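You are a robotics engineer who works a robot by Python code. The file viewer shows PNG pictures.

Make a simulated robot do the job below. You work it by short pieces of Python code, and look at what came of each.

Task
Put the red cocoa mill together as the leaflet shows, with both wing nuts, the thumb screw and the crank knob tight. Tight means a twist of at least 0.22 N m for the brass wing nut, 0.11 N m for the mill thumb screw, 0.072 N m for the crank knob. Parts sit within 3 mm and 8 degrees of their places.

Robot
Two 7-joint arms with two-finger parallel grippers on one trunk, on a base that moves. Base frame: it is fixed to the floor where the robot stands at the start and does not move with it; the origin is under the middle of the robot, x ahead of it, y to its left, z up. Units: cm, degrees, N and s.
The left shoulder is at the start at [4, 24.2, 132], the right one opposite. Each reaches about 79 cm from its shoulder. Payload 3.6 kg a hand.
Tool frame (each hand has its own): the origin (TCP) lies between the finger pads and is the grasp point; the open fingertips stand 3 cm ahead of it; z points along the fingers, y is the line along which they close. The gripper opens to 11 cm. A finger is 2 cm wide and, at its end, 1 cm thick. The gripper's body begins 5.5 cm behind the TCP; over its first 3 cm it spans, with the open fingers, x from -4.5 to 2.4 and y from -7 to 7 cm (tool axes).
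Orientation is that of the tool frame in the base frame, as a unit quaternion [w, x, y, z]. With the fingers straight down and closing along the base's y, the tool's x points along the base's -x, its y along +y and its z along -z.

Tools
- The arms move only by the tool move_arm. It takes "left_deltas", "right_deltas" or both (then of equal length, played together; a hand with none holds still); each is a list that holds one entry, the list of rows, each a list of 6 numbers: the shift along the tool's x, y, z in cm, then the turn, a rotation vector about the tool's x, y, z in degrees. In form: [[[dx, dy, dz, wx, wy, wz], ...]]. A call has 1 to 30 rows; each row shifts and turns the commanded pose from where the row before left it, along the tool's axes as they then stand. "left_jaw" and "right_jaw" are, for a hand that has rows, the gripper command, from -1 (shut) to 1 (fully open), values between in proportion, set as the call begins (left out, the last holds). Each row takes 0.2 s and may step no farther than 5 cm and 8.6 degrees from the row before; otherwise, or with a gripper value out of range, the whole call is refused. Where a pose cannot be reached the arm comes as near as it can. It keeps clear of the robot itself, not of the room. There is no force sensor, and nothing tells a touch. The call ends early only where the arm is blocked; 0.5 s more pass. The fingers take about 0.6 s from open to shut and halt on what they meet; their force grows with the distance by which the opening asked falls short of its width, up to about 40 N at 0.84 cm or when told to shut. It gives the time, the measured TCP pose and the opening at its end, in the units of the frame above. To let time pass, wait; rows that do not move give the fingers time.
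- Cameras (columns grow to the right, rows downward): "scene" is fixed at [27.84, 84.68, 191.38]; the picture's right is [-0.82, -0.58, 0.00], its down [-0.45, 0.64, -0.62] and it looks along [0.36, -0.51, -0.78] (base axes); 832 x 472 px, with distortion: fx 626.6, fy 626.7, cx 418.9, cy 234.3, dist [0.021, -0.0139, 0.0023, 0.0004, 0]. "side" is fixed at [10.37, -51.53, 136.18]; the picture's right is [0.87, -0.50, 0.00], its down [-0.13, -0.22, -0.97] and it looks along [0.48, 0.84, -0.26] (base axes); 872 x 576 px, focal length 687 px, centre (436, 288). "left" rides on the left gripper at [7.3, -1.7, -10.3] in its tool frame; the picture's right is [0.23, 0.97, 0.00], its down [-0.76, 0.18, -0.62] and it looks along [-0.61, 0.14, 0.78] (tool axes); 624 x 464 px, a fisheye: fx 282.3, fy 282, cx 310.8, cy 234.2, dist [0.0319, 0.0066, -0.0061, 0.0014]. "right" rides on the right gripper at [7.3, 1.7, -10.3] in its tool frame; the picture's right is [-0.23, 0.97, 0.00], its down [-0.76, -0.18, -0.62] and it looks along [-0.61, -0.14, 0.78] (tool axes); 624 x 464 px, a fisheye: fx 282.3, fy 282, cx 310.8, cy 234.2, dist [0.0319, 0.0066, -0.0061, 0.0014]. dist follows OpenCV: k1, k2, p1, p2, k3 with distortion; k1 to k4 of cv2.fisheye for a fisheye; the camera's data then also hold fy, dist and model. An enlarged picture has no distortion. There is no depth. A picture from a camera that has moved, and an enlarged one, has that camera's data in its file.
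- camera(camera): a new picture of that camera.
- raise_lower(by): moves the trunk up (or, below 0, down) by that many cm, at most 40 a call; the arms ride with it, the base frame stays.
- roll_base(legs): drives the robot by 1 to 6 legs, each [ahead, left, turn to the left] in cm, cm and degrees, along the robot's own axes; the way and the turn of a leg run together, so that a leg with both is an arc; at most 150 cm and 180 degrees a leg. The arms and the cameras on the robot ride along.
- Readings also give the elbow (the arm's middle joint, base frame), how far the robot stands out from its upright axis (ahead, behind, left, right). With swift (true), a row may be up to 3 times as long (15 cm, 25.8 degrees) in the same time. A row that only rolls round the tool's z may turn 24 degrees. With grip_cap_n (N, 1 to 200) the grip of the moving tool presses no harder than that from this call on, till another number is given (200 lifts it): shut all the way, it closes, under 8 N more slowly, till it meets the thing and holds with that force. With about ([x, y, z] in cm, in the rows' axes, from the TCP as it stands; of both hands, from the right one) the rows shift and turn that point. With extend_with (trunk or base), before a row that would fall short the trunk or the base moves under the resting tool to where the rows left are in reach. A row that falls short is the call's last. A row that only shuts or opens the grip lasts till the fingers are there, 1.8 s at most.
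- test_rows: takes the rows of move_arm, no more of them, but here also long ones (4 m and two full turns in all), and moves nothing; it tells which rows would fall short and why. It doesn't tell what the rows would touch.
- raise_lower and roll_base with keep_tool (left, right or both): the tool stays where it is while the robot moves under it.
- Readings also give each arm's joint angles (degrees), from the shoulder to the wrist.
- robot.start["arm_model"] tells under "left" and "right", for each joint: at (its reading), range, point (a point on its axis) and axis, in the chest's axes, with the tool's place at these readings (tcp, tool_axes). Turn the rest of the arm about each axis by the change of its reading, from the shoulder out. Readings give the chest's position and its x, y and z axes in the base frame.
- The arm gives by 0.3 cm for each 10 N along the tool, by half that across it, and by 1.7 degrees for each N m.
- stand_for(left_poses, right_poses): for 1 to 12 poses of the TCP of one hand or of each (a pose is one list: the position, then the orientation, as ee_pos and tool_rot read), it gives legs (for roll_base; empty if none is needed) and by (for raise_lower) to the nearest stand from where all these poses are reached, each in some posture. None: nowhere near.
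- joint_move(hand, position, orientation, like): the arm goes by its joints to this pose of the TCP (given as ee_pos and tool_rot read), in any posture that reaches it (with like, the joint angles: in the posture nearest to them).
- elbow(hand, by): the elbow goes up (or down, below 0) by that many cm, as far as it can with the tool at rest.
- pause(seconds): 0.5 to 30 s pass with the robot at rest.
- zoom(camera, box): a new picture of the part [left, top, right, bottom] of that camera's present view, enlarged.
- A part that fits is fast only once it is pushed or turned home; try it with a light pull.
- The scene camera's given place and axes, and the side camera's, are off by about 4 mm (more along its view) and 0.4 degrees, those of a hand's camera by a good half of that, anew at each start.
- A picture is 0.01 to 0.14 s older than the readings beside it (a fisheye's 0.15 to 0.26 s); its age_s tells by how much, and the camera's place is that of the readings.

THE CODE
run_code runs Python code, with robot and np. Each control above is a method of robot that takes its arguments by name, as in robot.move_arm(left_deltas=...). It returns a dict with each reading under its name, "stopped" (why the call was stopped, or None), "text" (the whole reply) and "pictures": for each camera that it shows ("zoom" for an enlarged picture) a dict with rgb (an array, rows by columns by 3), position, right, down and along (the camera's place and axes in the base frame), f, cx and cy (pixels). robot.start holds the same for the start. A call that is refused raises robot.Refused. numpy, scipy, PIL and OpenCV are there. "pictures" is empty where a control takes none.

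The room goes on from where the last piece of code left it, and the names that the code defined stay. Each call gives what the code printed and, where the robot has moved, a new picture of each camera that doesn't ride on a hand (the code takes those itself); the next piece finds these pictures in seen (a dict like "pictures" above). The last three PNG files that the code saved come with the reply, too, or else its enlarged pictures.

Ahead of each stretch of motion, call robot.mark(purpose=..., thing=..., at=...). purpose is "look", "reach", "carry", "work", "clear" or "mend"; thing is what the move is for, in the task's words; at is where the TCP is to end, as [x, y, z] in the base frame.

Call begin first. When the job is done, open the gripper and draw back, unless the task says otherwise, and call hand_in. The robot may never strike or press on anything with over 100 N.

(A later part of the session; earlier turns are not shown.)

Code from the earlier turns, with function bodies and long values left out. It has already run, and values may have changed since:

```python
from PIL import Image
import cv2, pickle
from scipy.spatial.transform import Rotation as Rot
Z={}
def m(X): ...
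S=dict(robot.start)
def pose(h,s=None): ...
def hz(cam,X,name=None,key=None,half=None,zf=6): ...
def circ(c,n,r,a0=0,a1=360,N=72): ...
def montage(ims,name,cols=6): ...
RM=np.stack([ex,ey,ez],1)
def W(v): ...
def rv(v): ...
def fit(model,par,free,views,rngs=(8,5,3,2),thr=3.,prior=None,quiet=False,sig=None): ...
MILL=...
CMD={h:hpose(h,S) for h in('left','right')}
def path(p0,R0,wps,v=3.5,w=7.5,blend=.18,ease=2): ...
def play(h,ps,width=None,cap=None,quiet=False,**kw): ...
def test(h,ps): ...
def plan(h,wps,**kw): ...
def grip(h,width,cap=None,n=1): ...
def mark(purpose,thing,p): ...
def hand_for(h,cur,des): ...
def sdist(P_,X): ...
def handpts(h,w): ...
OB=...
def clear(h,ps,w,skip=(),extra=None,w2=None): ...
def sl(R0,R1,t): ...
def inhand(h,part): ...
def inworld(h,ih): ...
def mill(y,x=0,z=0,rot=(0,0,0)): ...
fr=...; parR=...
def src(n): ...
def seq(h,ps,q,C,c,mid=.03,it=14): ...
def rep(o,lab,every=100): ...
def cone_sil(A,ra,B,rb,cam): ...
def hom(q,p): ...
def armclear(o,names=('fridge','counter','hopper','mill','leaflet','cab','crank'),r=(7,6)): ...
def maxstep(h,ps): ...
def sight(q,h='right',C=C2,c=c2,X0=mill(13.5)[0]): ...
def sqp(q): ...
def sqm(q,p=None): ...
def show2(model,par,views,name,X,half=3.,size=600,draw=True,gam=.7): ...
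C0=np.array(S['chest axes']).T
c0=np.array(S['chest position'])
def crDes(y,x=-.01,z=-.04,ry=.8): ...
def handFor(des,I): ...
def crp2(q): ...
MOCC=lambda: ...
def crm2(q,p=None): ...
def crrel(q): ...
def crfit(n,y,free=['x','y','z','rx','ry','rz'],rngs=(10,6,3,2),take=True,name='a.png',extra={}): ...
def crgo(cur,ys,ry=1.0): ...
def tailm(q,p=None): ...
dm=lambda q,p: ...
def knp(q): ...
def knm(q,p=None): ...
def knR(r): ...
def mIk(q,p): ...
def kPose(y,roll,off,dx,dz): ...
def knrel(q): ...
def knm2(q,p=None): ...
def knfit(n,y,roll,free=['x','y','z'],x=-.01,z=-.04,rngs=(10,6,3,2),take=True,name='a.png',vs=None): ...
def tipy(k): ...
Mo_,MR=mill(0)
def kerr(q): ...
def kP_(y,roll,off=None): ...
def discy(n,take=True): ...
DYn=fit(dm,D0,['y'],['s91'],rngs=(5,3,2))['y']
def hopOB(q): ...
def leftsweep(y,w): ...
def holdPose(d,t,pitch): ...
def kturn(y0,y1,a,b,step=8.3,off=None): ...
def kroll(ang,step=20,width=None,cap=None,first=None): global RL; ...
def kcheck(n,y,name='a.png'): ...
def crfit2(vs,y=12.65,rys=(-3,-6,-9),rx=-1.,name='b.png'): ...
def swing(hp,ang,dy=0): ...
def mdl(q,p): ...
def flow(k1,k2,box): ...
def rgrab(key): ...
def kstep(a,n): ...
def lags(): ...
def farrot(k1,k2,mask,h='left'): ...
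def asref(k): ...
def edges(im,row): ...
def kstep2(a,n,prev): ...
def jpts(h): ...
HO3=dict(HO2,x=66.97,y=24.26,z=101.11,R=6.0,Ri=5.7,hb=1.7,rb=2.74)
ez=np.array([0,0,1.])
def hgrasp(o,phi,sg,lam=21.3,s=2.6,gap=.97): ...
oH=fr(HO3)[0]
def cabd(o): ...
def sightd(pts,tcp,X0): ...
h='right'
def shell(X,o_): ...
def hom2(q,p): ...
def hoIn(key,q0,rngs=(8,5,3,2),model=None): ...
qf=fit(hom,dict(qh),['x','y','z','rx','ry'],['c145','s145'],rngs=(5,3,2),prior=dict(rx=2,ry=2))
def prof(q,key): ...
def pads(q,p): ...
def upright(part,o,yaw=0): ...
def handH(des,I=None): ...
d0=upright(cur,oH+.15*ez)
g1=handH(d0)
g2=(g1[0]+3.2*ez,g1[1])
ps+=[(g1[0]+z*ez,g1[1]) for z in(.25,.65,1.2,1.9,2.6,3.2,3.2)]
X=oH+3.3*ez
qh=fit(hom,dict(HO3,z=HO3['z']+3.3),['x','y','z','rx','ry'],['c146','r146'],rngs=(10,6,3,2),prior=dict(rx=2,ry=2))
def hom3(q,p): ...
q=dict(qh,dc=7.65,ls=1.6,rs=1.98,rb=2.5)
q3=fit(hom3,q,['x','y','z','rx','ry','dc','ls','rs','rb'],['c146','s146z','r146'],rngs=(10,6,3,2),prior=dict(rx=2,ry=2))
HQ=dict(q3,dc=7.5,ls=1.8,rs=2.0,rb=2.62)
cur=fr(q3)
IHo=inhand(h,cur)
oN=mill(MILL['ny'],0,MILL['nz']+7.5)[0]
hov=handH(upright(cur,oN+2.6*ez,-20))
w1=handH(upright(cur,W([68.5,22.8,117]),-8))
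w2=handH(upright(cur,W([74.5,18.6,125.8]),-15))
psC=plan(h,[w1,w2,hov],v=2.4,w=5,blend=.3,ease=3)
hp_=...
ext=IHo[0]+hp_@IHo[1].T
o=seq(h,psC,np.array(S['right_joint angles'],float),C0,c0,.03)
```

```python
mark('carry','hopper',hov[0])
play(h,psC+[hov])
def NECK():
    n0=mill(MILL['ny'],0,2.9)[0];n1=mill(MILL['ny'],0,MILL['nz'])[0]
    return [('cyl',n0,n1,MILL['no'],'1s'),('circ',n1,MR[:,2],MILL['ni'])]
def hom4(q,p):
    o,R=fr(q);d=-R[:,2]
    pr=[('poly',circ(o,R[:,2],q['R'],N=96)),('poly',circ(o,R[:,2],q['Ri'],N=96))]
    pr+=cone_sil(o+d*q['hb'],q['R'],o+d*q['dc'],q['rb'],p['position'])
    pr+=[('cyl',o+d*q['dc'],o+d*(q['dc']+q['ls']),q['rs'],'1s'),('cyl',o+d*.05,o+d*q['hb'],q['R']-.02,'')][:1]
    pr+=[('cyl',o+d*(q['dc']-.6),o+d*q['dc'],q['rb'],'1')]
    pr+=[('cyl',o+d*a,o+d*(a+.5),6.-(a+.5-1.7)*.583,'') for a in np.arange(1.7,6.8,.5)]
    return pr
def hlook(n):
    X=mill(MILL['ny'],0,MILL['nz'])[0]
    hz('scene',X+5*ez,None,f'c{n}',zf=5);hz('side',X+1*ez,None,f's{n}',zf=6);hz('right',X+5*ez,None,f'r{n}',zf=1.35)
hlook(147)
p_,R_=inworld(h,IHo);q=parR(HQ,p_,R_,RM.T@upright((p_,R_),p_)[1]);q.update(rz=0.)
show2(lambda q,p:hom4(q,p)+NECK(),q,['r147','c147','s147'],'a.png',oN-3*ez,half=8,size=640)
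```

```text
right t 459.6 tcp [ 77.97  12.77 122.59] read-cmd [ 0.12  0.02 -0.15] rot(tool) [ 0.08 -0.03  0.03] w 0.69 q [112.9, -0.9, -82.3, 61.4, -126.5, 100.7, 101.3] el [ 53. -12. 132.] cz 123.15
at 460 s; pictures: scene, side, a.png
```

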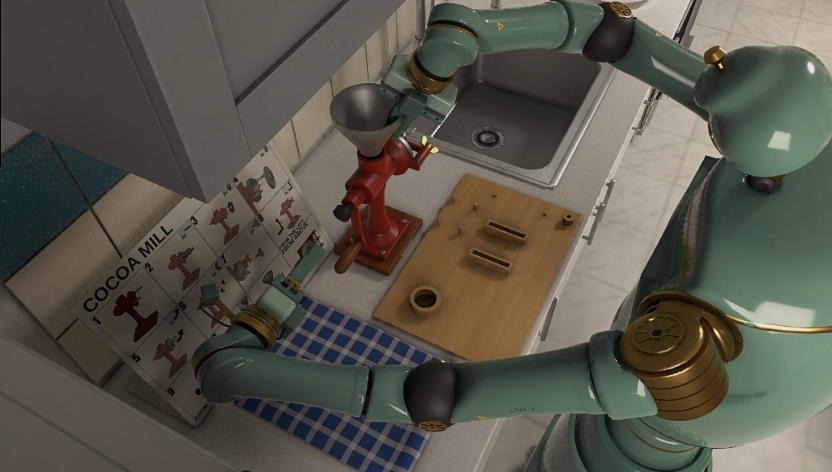

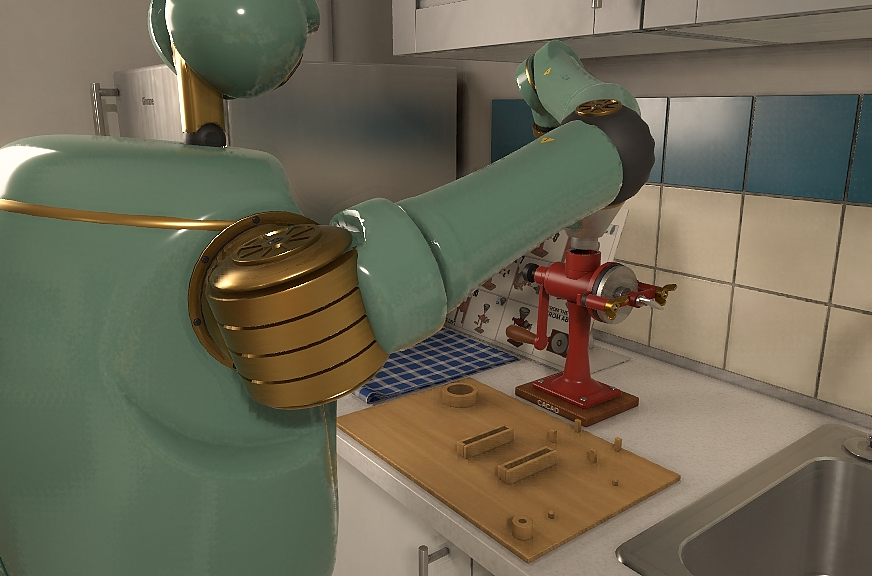

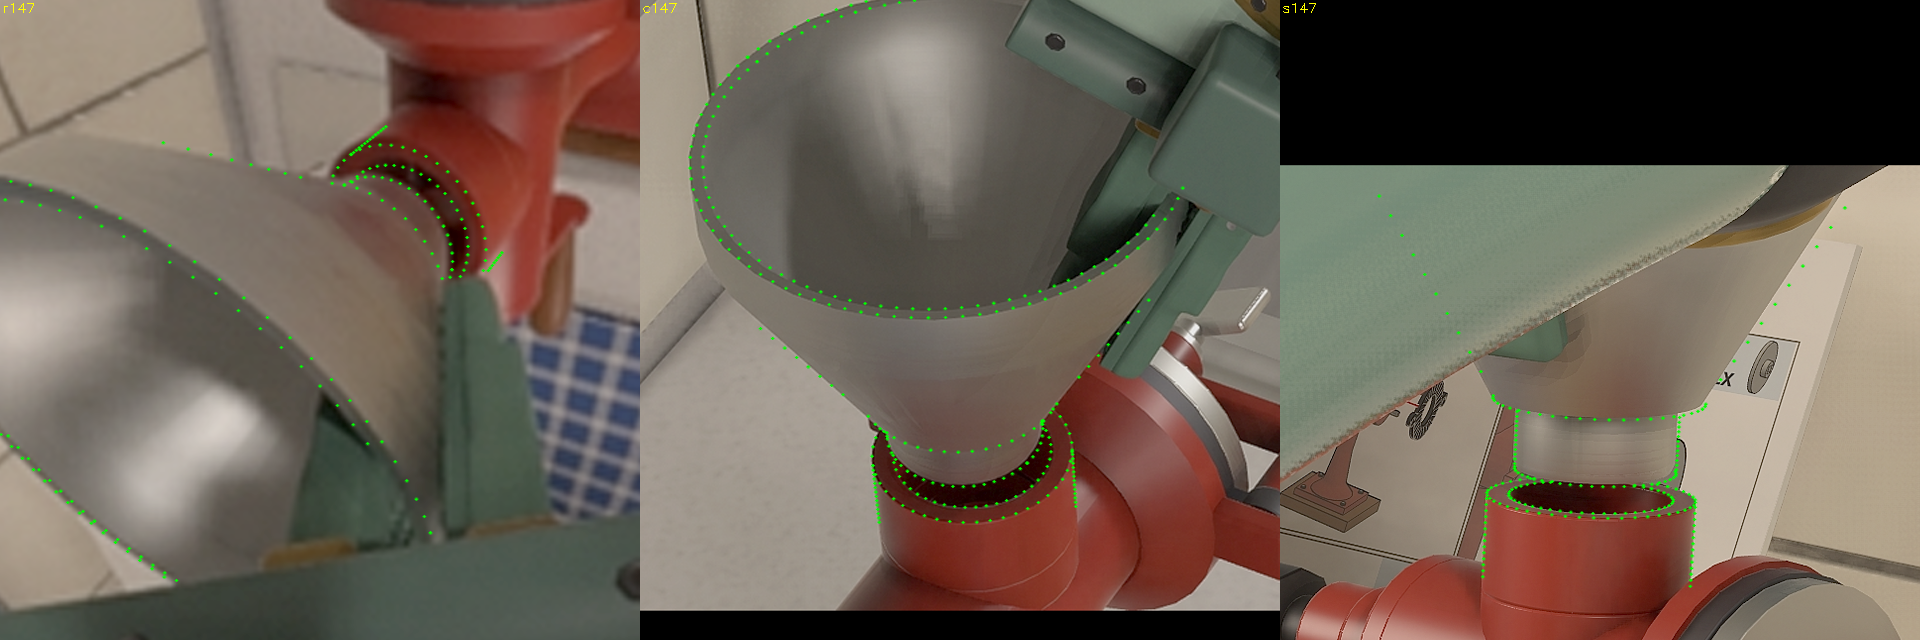

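```python
def neckm(q,p,ho=None):
    n1=W([q['x'],q['y'],q['z']]);n0=n1-2.2*MR[:,2]
    pr=[('cyl',n0,n1,q['no'],'1s'),('circ',n1,MR[:,2],q['ni'])]
    if ho is not None: pr+=[P_[:4]+('',) for P_ in hom4(ho,p) if P_[0]=='cyl']
    return pr
def hrel(q,nq):
    o,R=fr(q);n1=W([nq['x'],nq['y'],nq['z']]);tip=o-9.3*R[:,2];a=MR.T@R[:,2]
    print('spout end - neck top',(MR.T@(tip-n1)).round(3),'rim',(MR.T@(o-n1)).round(3),'tilt toward x,y deg',np.degrees(a[:2]).round(2));return tip-n1
def hfit(n,q0,vs=None,extra=()):
    vs=vs or [f'c{n}',f's{n}']
    mdl_=lambda q,p:hom4(q,p)+[P_[:4]+('',) for P_ in NECK()[:1]]
    return fit(mdl_,q0,['x','y','z','rx','ry']+list(extra),vs,rngs=(8,5,3,2),prior=dict(rx=2,ry=2))
q0=dict(HQ,rx=0.,ry=0.);q0['x'],q0['y'],q0['z']=m(p_)
qa=hfit(147,q0)
qb=hfit(147,dict(q0,x=q0['x']-.15,y=q0['y']+.1,z=q0['z']+.1))
nq0=dict(zip('xyz',m(mill(MILL['ny'],0,MILL['nz'])[0])),no=MILL['no'],ni=MILL['ni'])
NQ=fit(lambda q,p:neckm(q,p,qa),nq0,['x','y','z','no','ni'],['c147','s147'],rngs=(5,3,2))
print(nq0)
for q in(qa,qb): hrel(q,NQ)
hrel(qa,nq0)
show2(lambda q,p:hom4(q,p)+neckm(NQ,p),qa,['c147','s147'],'a.png',oN-6.5*ez,half=4,size=800)
show2(lambda q,p:hom4(q,p)+neckm(NQ,p),qa,['c147','s147'],'b.png',oN-6.5*ez,half=4,size=800,draw=False)
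```

```text
x=82.648(0.007) y=14.364(0.006) z=125.151(0.006) rx=-0.217(0.065) ry=0.011(0.073) | n [166, 76] med 0.33
x=82.648(0.007) y=14.364(0.006) z=125.151(0.006) rx=-0.219(0.065) ry=0.011(0.073) | n [166, 76] med 0.30
x=82.520(0.006) y=14.270(0.006) z=115.153(0.004) no=2.592(0.004) ni=2.045(0.008) | n [87, 111] med 0.29
{'x': np.float64(82.53348158787217), 'y': np.float64(14.261817436950862), 'z': np.float64(115.14596504594792), 'no': 2.582530402070721, 'ni': 2.037739606461179}
spout end - neck top [0.125 0.058 0.699] rim [0.108 0.093 9.999] tilt toward x,y deg [-0.11  0.22]
spout end - neck top [0.125 0.058 0.699] rim [0.108 0.094 9.999] tilt toward x,y deg [-0.11  0.22]
spout end - neck top [0.112 0.067 0.705] rim [ 0.095  0.102 10.005] tilt toward x,y deg [-0.11  0.22]
at 460 s; pictures: a.png, b.png
```

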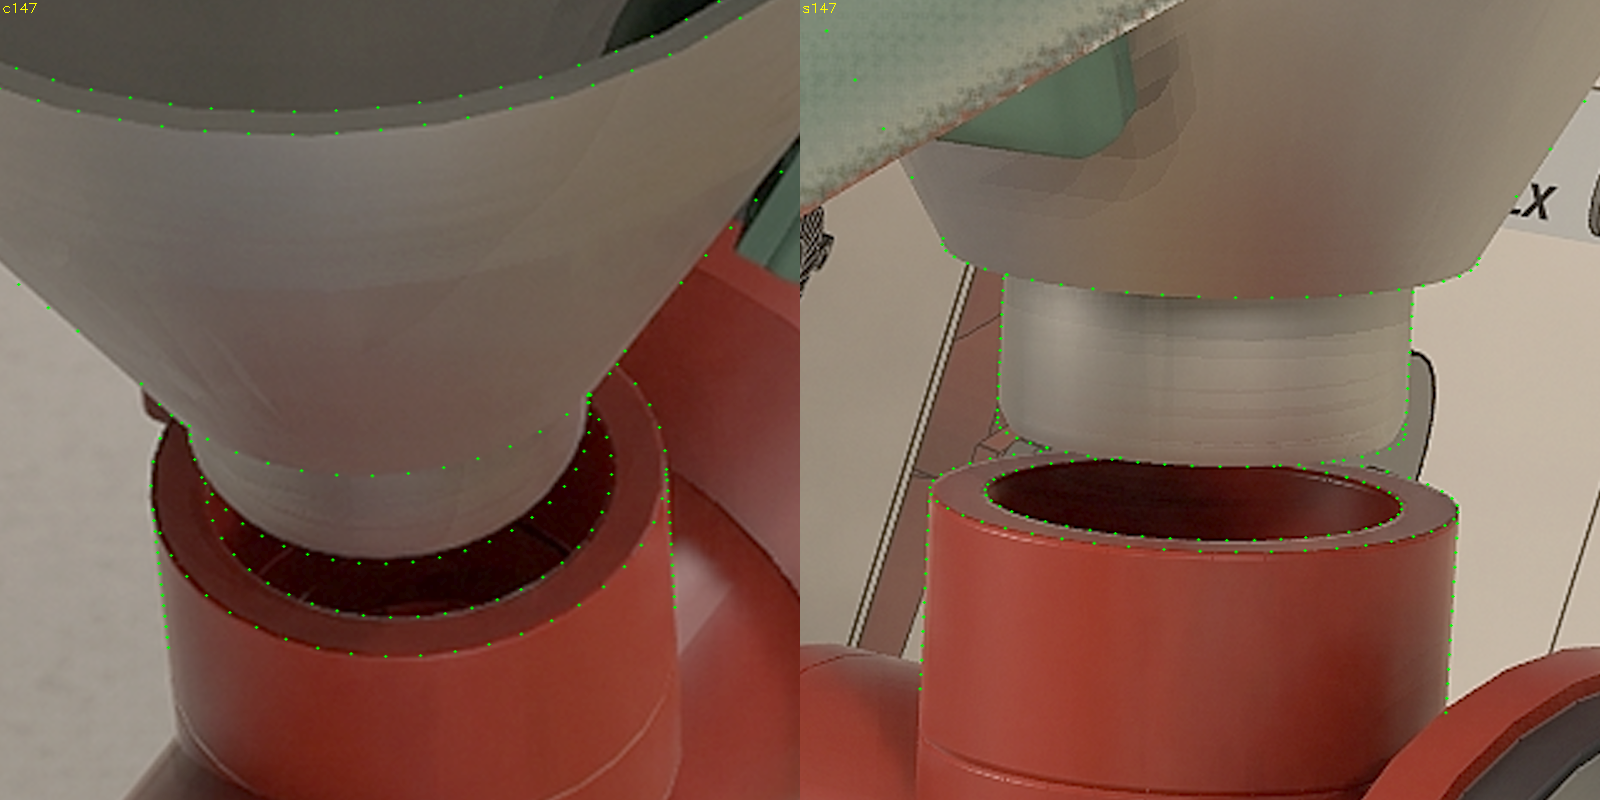

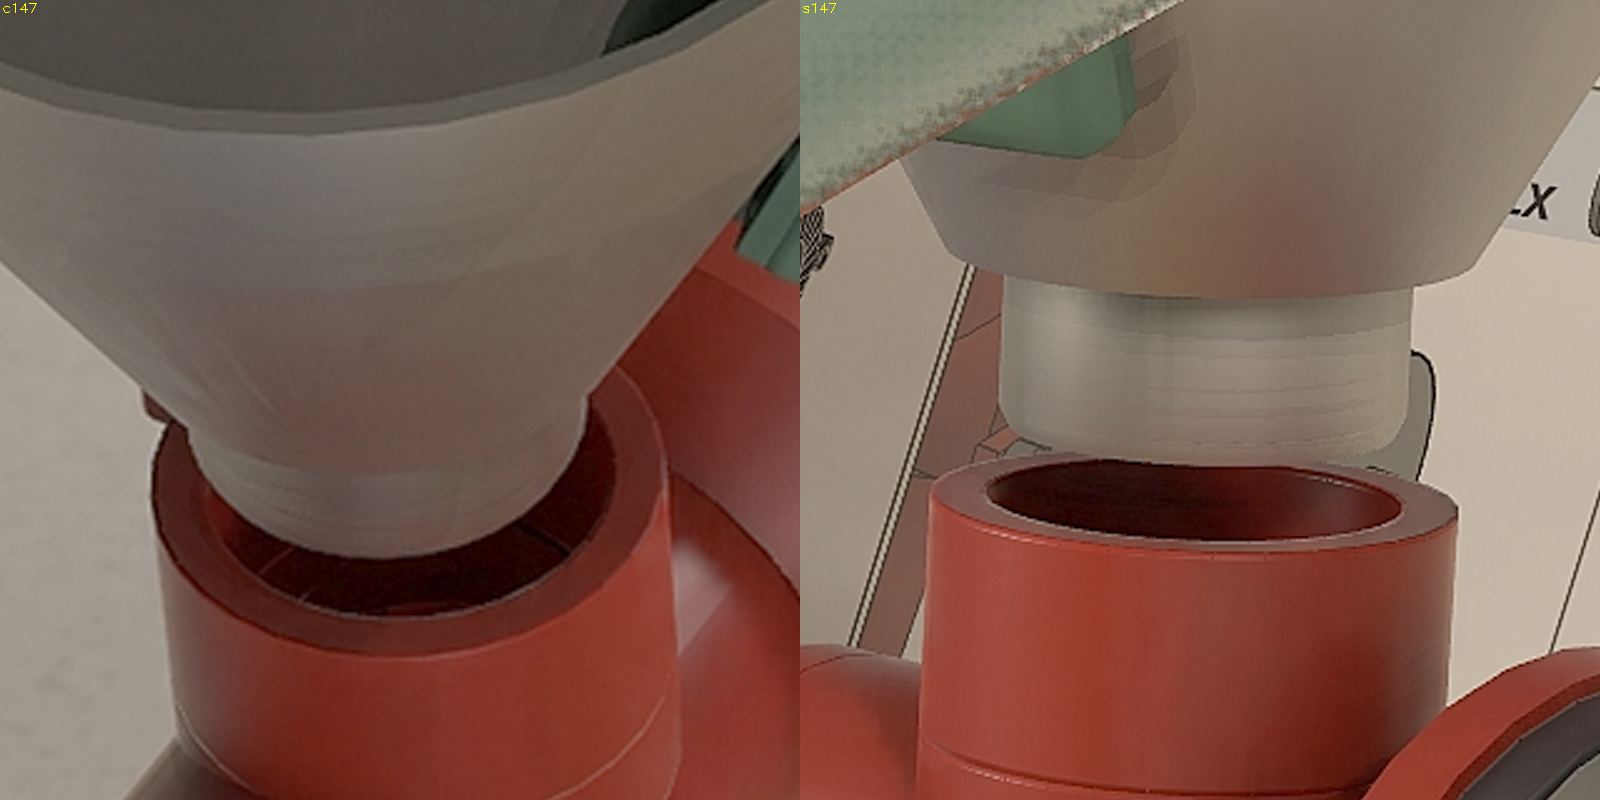

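```python
nN=W([NQ['x'],NQ['y'],NQ['z']])
cur=fr(qa);des=upright(cur,nN+(9.3+.35)*ez)
g=hand_for(h,cur,des)
ps=[g,g]+[(g[0]-z*ez,g[1]) for z in(.25,.5,.75,.95,.95)]
ps[0]=(g[0]+.15*ez,g[1])
mark('carry','hopper',ps[-1][0])
play(h,ps)
hlook(148)
qa=hfit(148,dict(qa,x=NQ['x'],y=NQ['y'],z=NQ['z']+8.7));hrel(qa,NQ)
show2(lambda q,p:hom4(q,p)+neckm(NQ,p),qa,['c148','s148'],'a.png',oN-6.5*ez,half=4,size=800)
```

```text
right t 461.9 tcp [ 77.8   12.86 121.29] read-cmd [ 0.08  0.2  -0.15] rot(tool) [ 0.13  0.34 -0.1 ] w 0.69 q [111.7, 0.1, -82.6, 64.3, -127.5, 99.8, 103.5] el [ 53. -13. 131.] cz 123.02
x=82.465(0.007) y=14.324(0.006) z=123.953(0.006) rx=-0.296(0.075) ry=0.004(0.085) | n [151, 49] med 0.25
spout end - neck top [-0.055  0.006 -0.499] rim [-0.074  0.054  8.8  ] tilt toward x,y deg [-0.11  0.3 ]
at 462 s; pictures: scene, side, a.png
```

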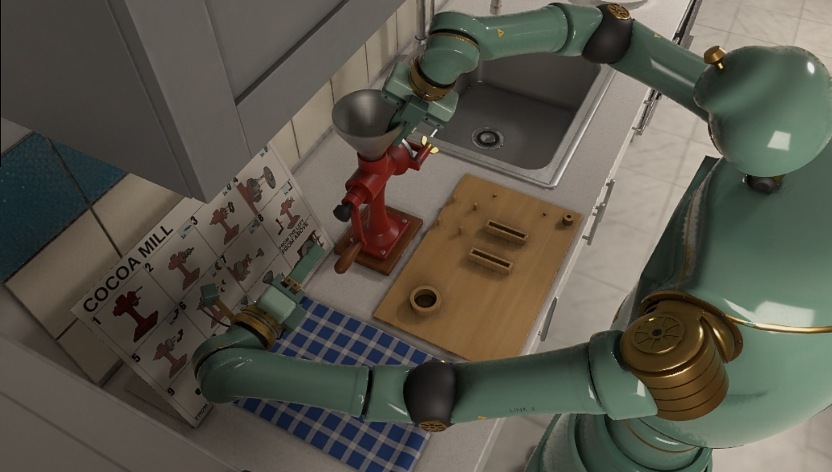

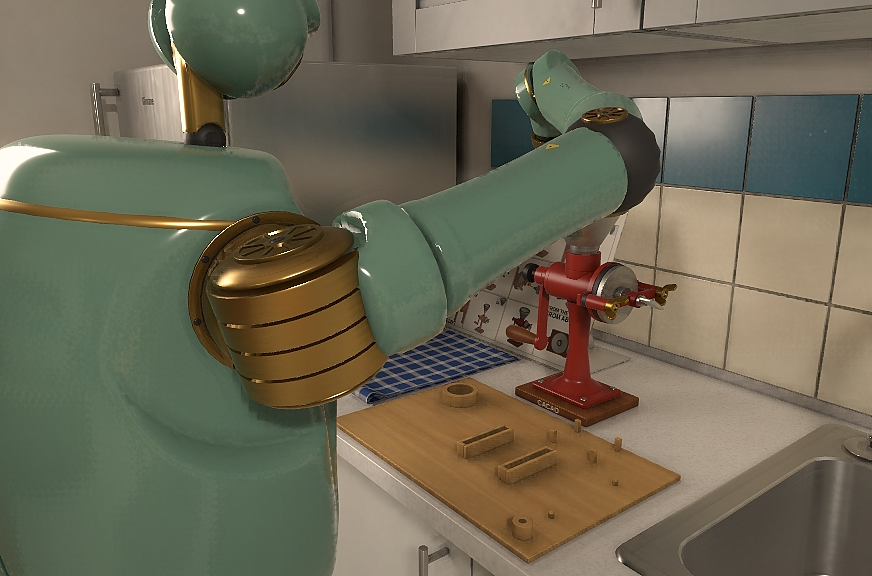

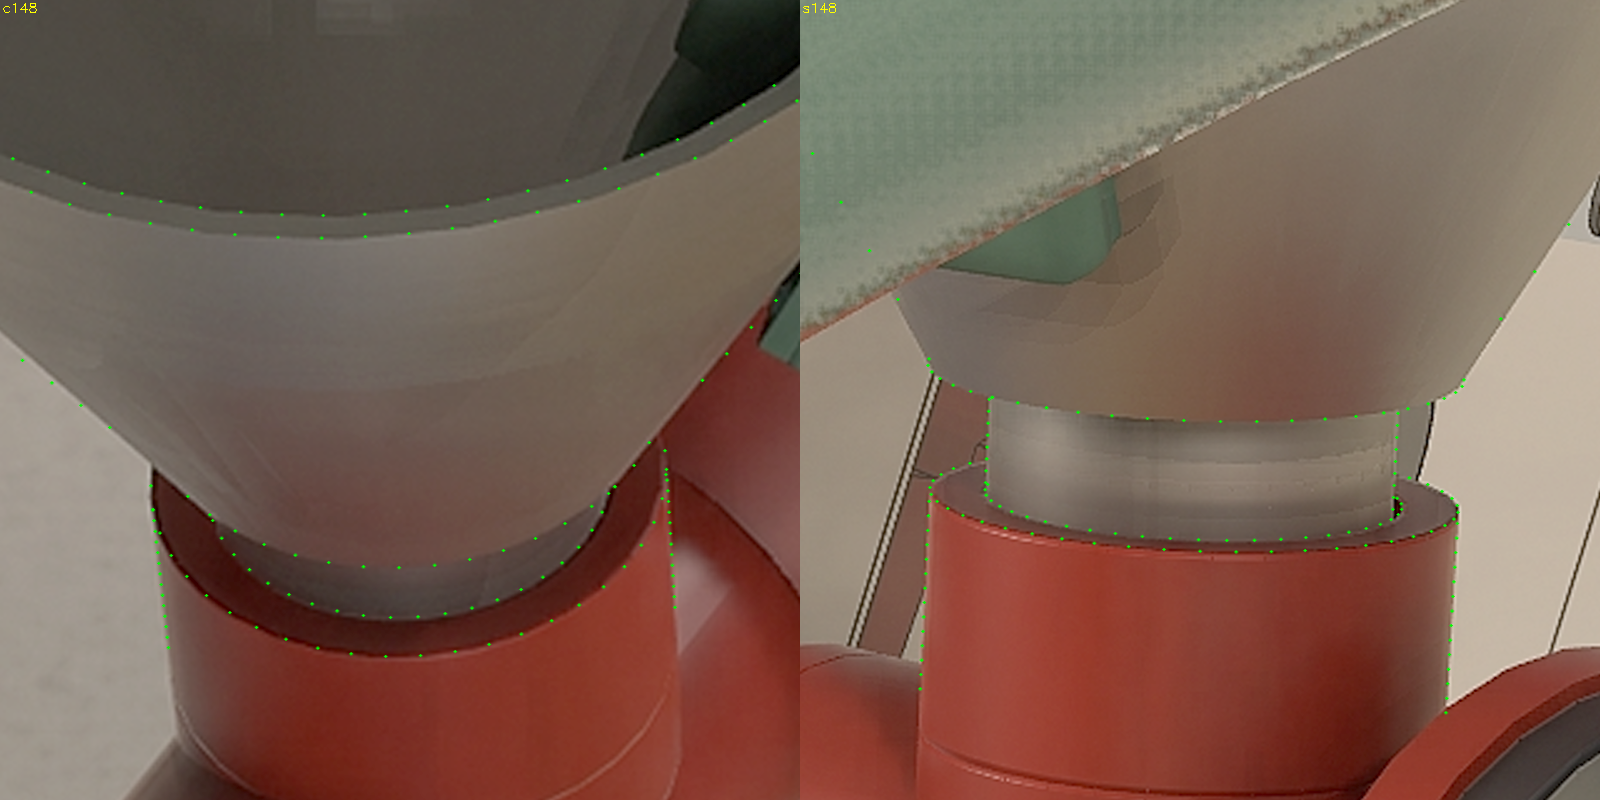

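```python
p0,R0=CMD[h];p0=p0+MR@np.array([.07,-.03,0])
ps=[(p0-z*ez,R0) for z in(.15,.45,.8,1.1,1.35,1.5,1.5)]
mark('carry','hopper',ps[-1][0])
play(h,ps)
hlook(149)
qa=hfit(149,dict(qa,x=NQ['x'],y=NQ['y'],z=NQ['z']+7.55));hrel(qa,NQ)
show2(lambda q,p:hom4(q,p)+neckm(NQ,p),qa,['c149','s149'],'a.png',oN-6.5*ez,half=4,size=800)
show2(lambda q,p:hom4(q,p)+neckm(NQ,p),qa,['c149','s149'],'b.png',oN-6.5*ez,half=4,size=800,draw=False)
```

```text
right t 463.3 tcp [ 77.77  12.72 120.06] read-cmd [-0.03  0.08  0.12] rot(tool) [ 0.31 -0.02  0.04] w 0.71 q [110.0, 0.9, -82.7, 66.0, -128.0, 98.4, 105.0] el [ 53. -13. 131.] cz 123.02
x=82.439(0.007) y=14.248(0.007) z=122.668(0.006) rx=0.134(0.083) ry=-0.120(0.087) | n [147, 34] med 0.25
spout end - neck top [-0.058 -0.    -1.785] rim [-0.097 -0.022  7.515] tilt toward x,y deg [-0.24 -0.13]
at 463 s; pictures: scene, side, a.png, b.png
```

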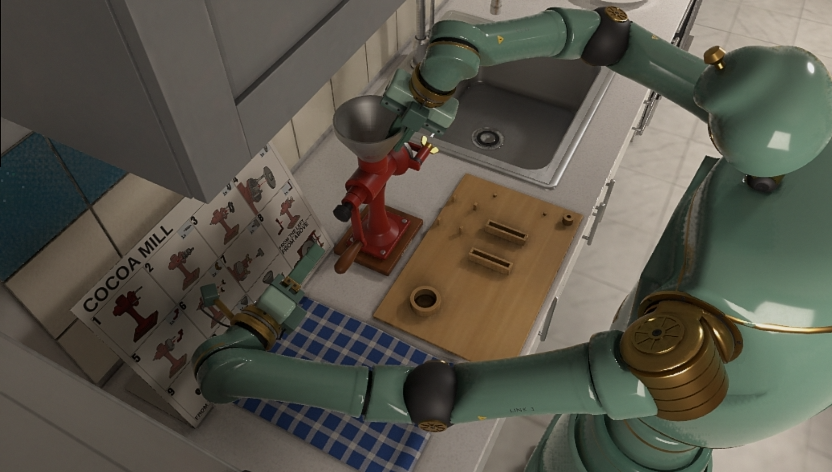

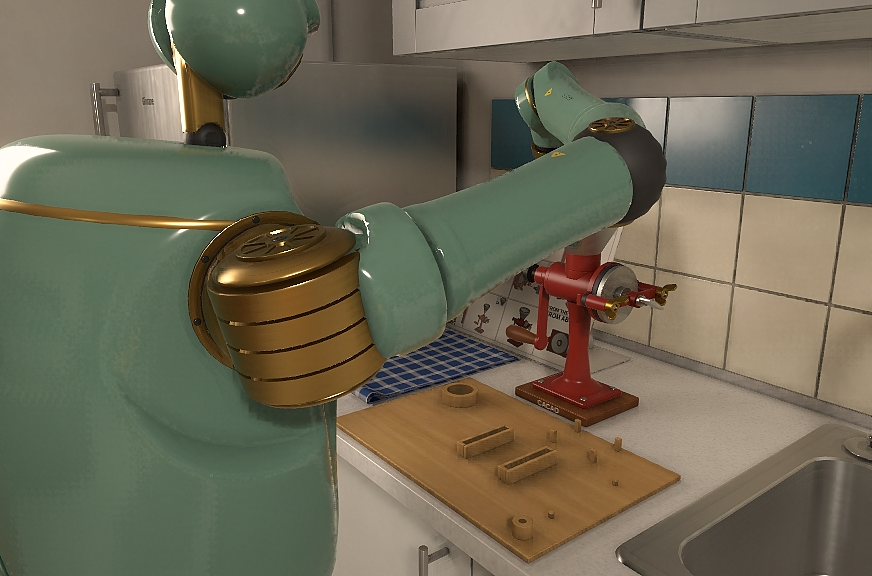

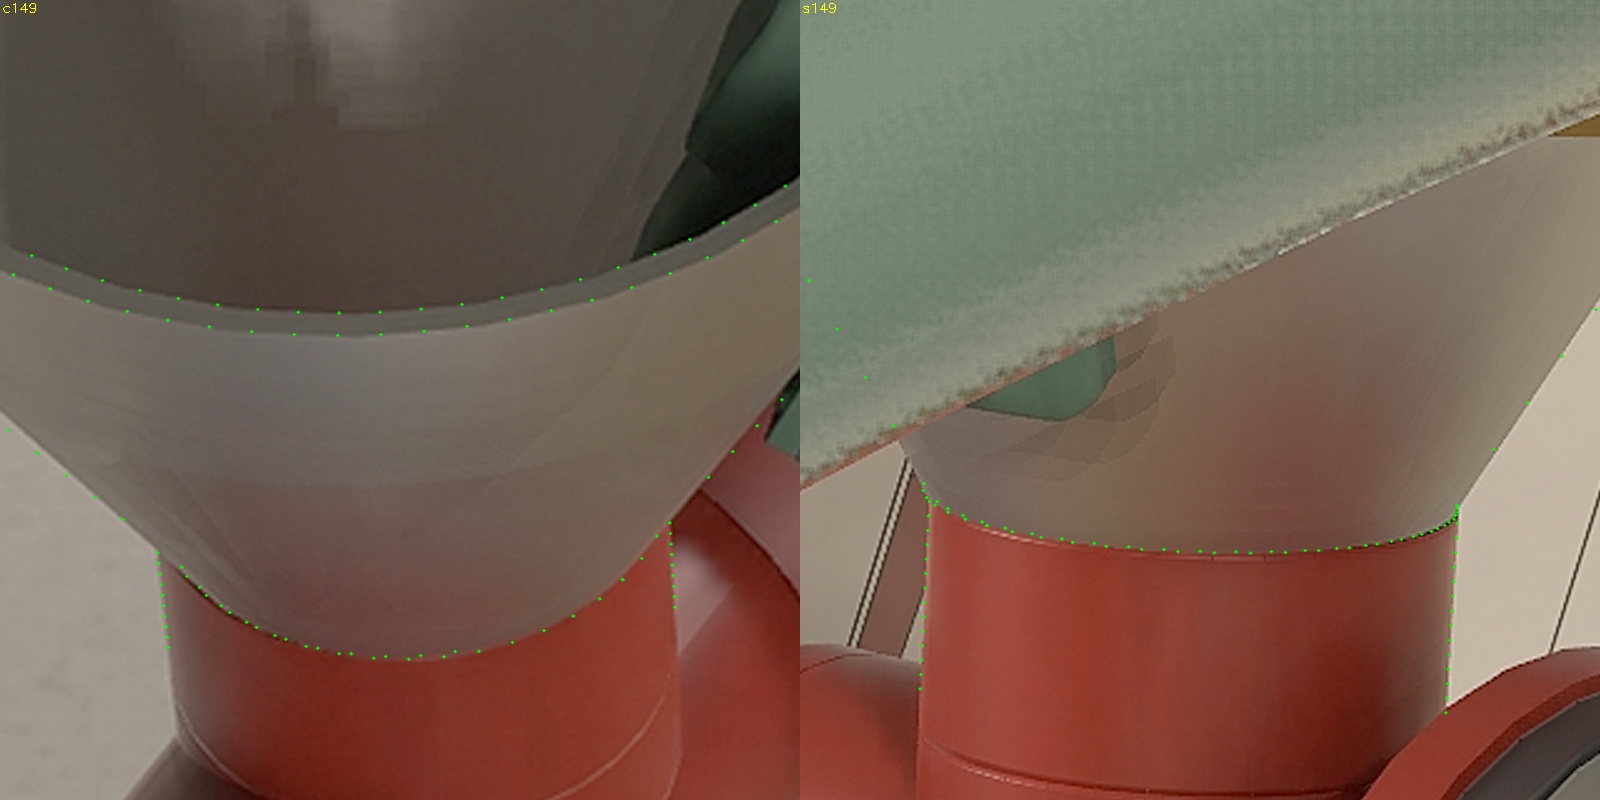

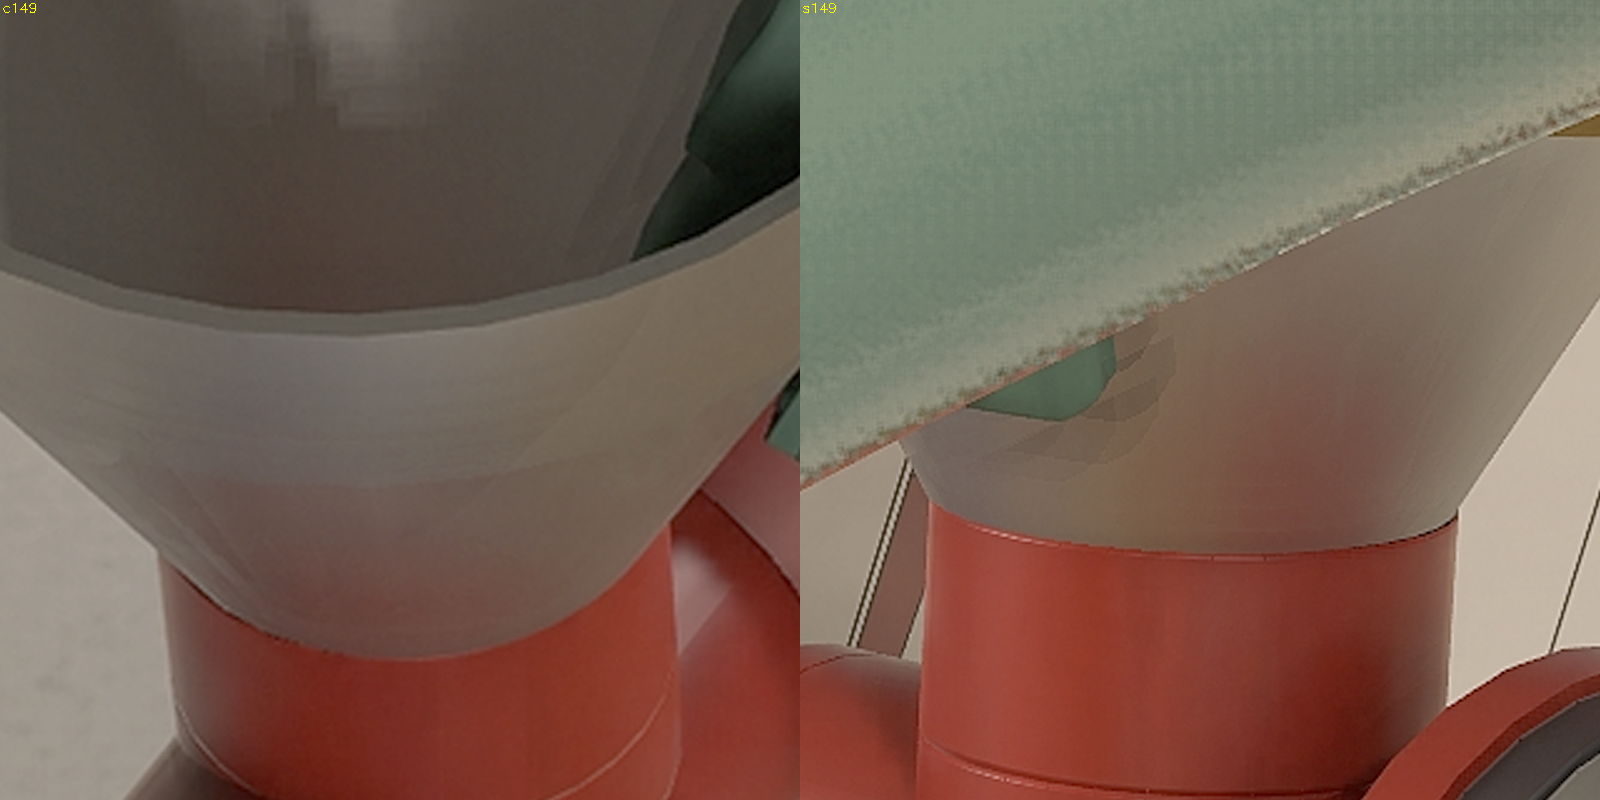

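```python
oF=fr(qa)[0];OB['hopper']=hopOB(qa)
p0,R0=CMD[h]
a1=p0-6.8*R0[:,2];a2=a1+RM@np.array([-10,-3,1.])
psO=path(p0,R0,[(a1,R0),(a2,R0)],v=2.4,blend=.15)
print([round(float(shell(a+handpts(h,3.)@B.T,oF).min()),1) for a,B in psO]);clear(h,psO,3.,skip=('hopper',))
o=seq(h,psO,np.array(S['right_joint angles'],float),C0,c0,.03);rep(o,'out');print('cab',cabd(o),m(a2))
ok=test(h,psO)
mark('clear','hopper',a2)
grip(h,3.,n=1)
if S['right_gripper_width']>2.7 and ok: play(h,psO)
hlook(150);hz('side',oF-4*ez,None,'s150',zf=5)
qz=hfit(150,dict(qa));hrel(qz,NQ)
show2(lambda q,p:hom4(q,p)+neckm(NQ,p),qz,['c150','s150'],'a.png',oN-4*ez,half=8,size=800)
```

```text
[0.8, 0.7, 0.7, 0.4, 1.7, 3.1, 5.0, 7.1, 8.5, 9.2]
clearance {'cab': (2.29, 1), 'mill': (3.03, 0)} of 10
out maxerr 0.00 end [ 123.   16.  -82.   98. -118.  106.  120.] el [ 49. -21. 137.] elymax -13 min [ 111.    1.  -84.   66. -127.   98.  105.] max [ 123.   16.  -82.   98. -118.  106.  120.]
cab 3.6 [ 64.929   8.641 127.023]
10 rows: every row is in reach
right t 463.9 tcp [ 77.74  12.72 120.09] read-cmd [-0.06  0.09  0.15] rot(tool) [ 0.25 -0.11  0.07] w 2.97 q [109.8, 1.0, -82.7, 66.1, -128.1, 98.4, 105.1] el [ 53. -13. 131.] cz 123.09
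right t 466.3 tcp [ 64.9    8.73 127.2 ] read-cmd [-0.03  0.09  0.18] rot(tool) [-0.02 -0.09  0.  ] w 2.97 q [119.8, 15.7, -77.4, 97.6, -124.0, 111.7, 116.8] el [ 51. -21. 136.] cz 123.09
x=82.502(0.006) y=14.286(0.006) z=122.655(0.005) rx=0.107(0.065) ry=0.205(0.082) | n [194, 76] med 0.27
spout end - neck top [-0.047  0.033 -1.797] rim [-0.033  0.016  7.503] tilt toward x,y deg [ 0.09 -0.11]
at 466 s; pictures: scene, side, a.png
```

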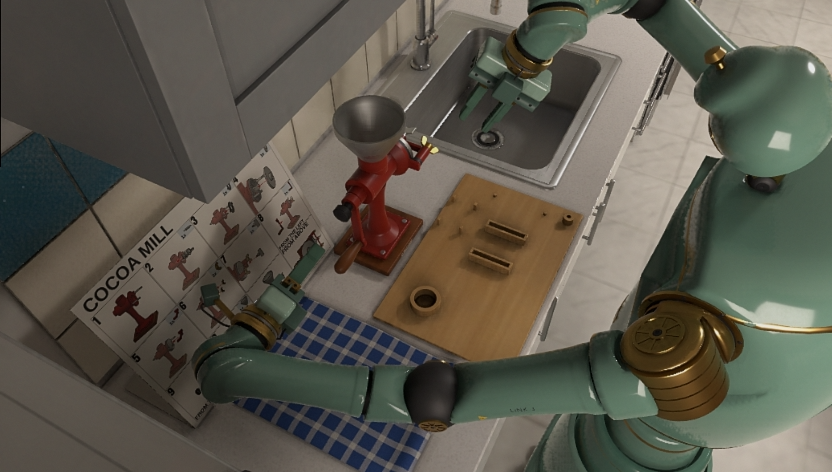

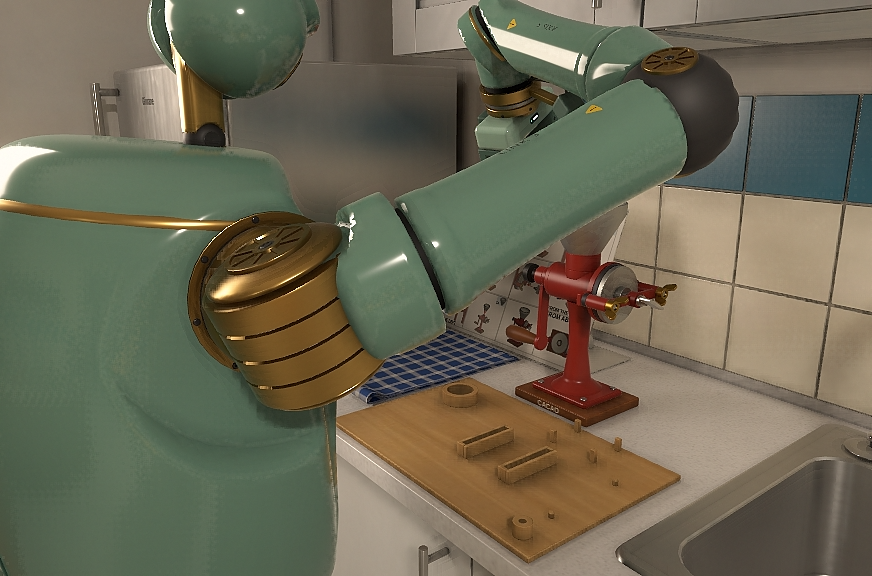

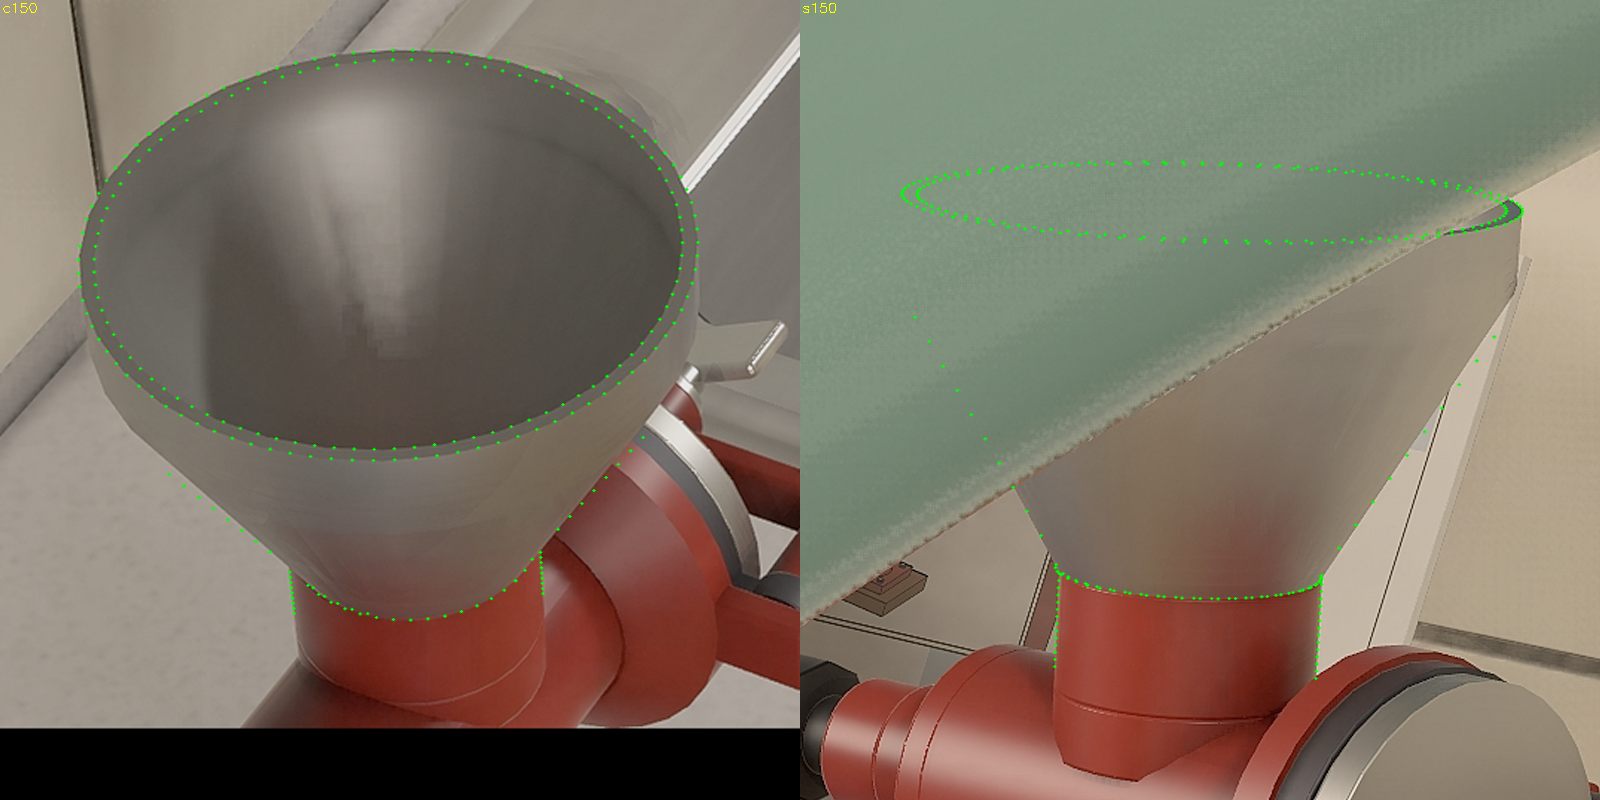

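```python
hz('scene',mill(13,0,-5)[0],None,'c151',zf=6);hz('side',mill(13,0,-5)[0],None,'s151',zf=6)
o=crfit2(['c151','s151'],rys=(5,3,1))
print('disc',discy(151)-DYn)
show2(crm2,o[1],['c151','s151'],'a.png',mill(13,0,-5)[0],half=8,size=800)
hz('side',mill(4,0,-1)[0],None,'sW',zf=3.6);hz('left',mill(14,0,-1)[0],None,'lW',zf=1.0);hz('right',mill(3,0,0)[0],None,'rW',zf=1.6)
g_=lambda k,s:(255*(cv2.resize(Z[k]['rgb'],s)/255.)**.7).astype(np.uint8)
montage([g_('sW',(872,576)),g_('lW',(int(576*Z['lW']['rgb'].shape[1]/Z['lW']['rgb'].shape[0]),576)),g_('rW',(576,576))],'b.png',3)
st=robot.start['pictures'];now=robot.camera(camera='scene')['pictures']['scene']['rgb']
montage([st['scene']['rgb'],now],'c.png',2)
```

```text
x=82.471(0.006) y=21.368(0.008) z=109.868(0.006) rx=1.381(0.061) ry=-2.241(0.049) rz=-0.241(0.144) | n [184, 183] med 0.66
inner face [-0.032 12.593 -0.063] outer [-0.026 14.092 -0.053] rot(mill x,y,z) [ 0.39  2.76 -0.24]
x=82.476(0.007) y=21.352(0.009) z=109.861(0.006) rx=1.506(0.064) ry=-0.244(0.051) rz=-0.333(0.144) | n [190, 180] med 0.64
inner face [-0.027 12.577 -0.07 ] outer [-0.018 14.077 -0.057] rot(mill x,y,z) [ 0.51  2.75 -0.32]
x=82.495(0.007) y=21.362(0.010) z=109.855(0.007) rx=1.230(0.064) ry=1.346(0.055) rz=0.920(0.122) | n [175, 169] med 0.65
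inner face [-0.008 12.587 -0.076] outer [-0.032 14.087 -0.07 ] rot(mill x,y,z) [0.22 2.33 0.94]
disc 0.006328201440236825
at 466 s; pictures: a.png, c.png
```

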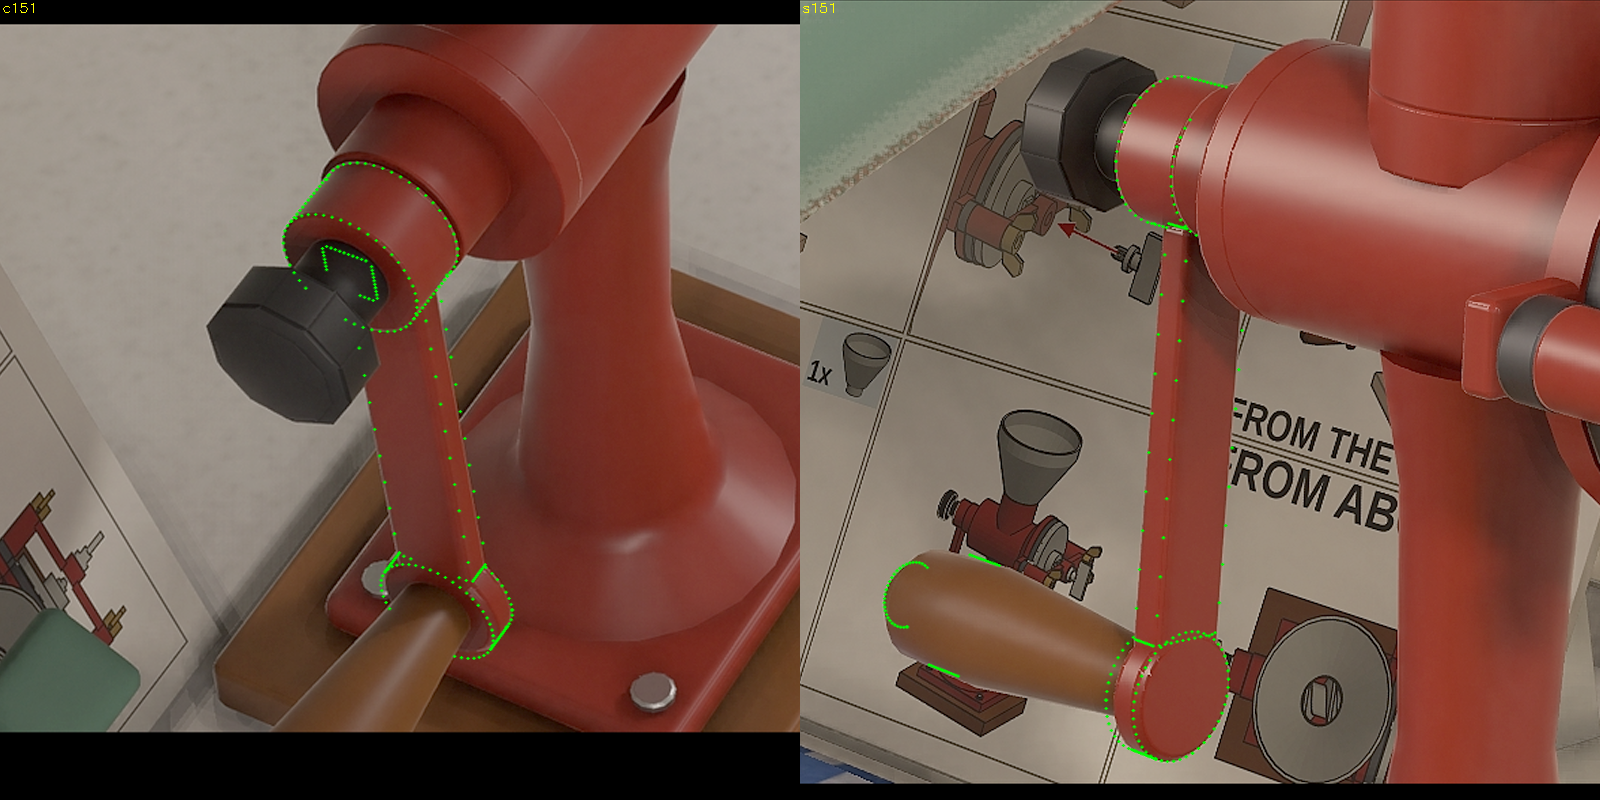

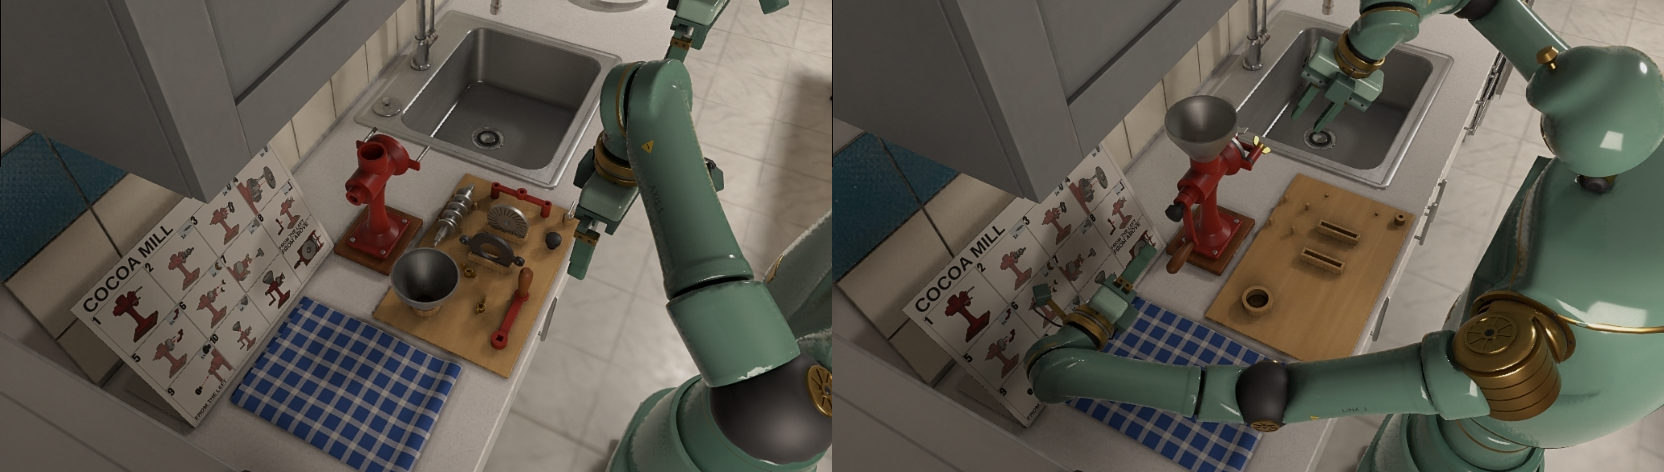

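```python
hz('side',mill(-3,0,0)[0],None,'sE',zf=6)
Image.fromarray(g_('sE',(1308,864))).save('d.png');Image.fromarray(g_('rW',(900,900))).save('e.png');Image.fromarray(g_('sW',(1090,720))).save('f.png')
for hh in('left','right'):
    p_,R_=pose(hh);X=p_+handpts(hh,S[hh+'_gripper_width'])@R_.T
    print(hh,S[hh+'_gripper_width'],{k:round(float(np.min([sdist(P_,X) for P_ in OB[k]])),1) for k in('mill','hopper','crank','knob','leaflet','cab')})
```

```text
left 4.56 {'mill': 14.4, 'hopper': 16.2, 'crank': 10.9, 'knob': 10.0, 'leaflet': 7.0, 'cab': 25.5}
right 2.97 {'mill': 16.1, 'hopper': 9.1, 'crank': 22.4, 'knob': 22.9, 'leaflet': 33.7, 'cab': 8.8}
at 466 s; pictures: d.png, e.png, f.png
```

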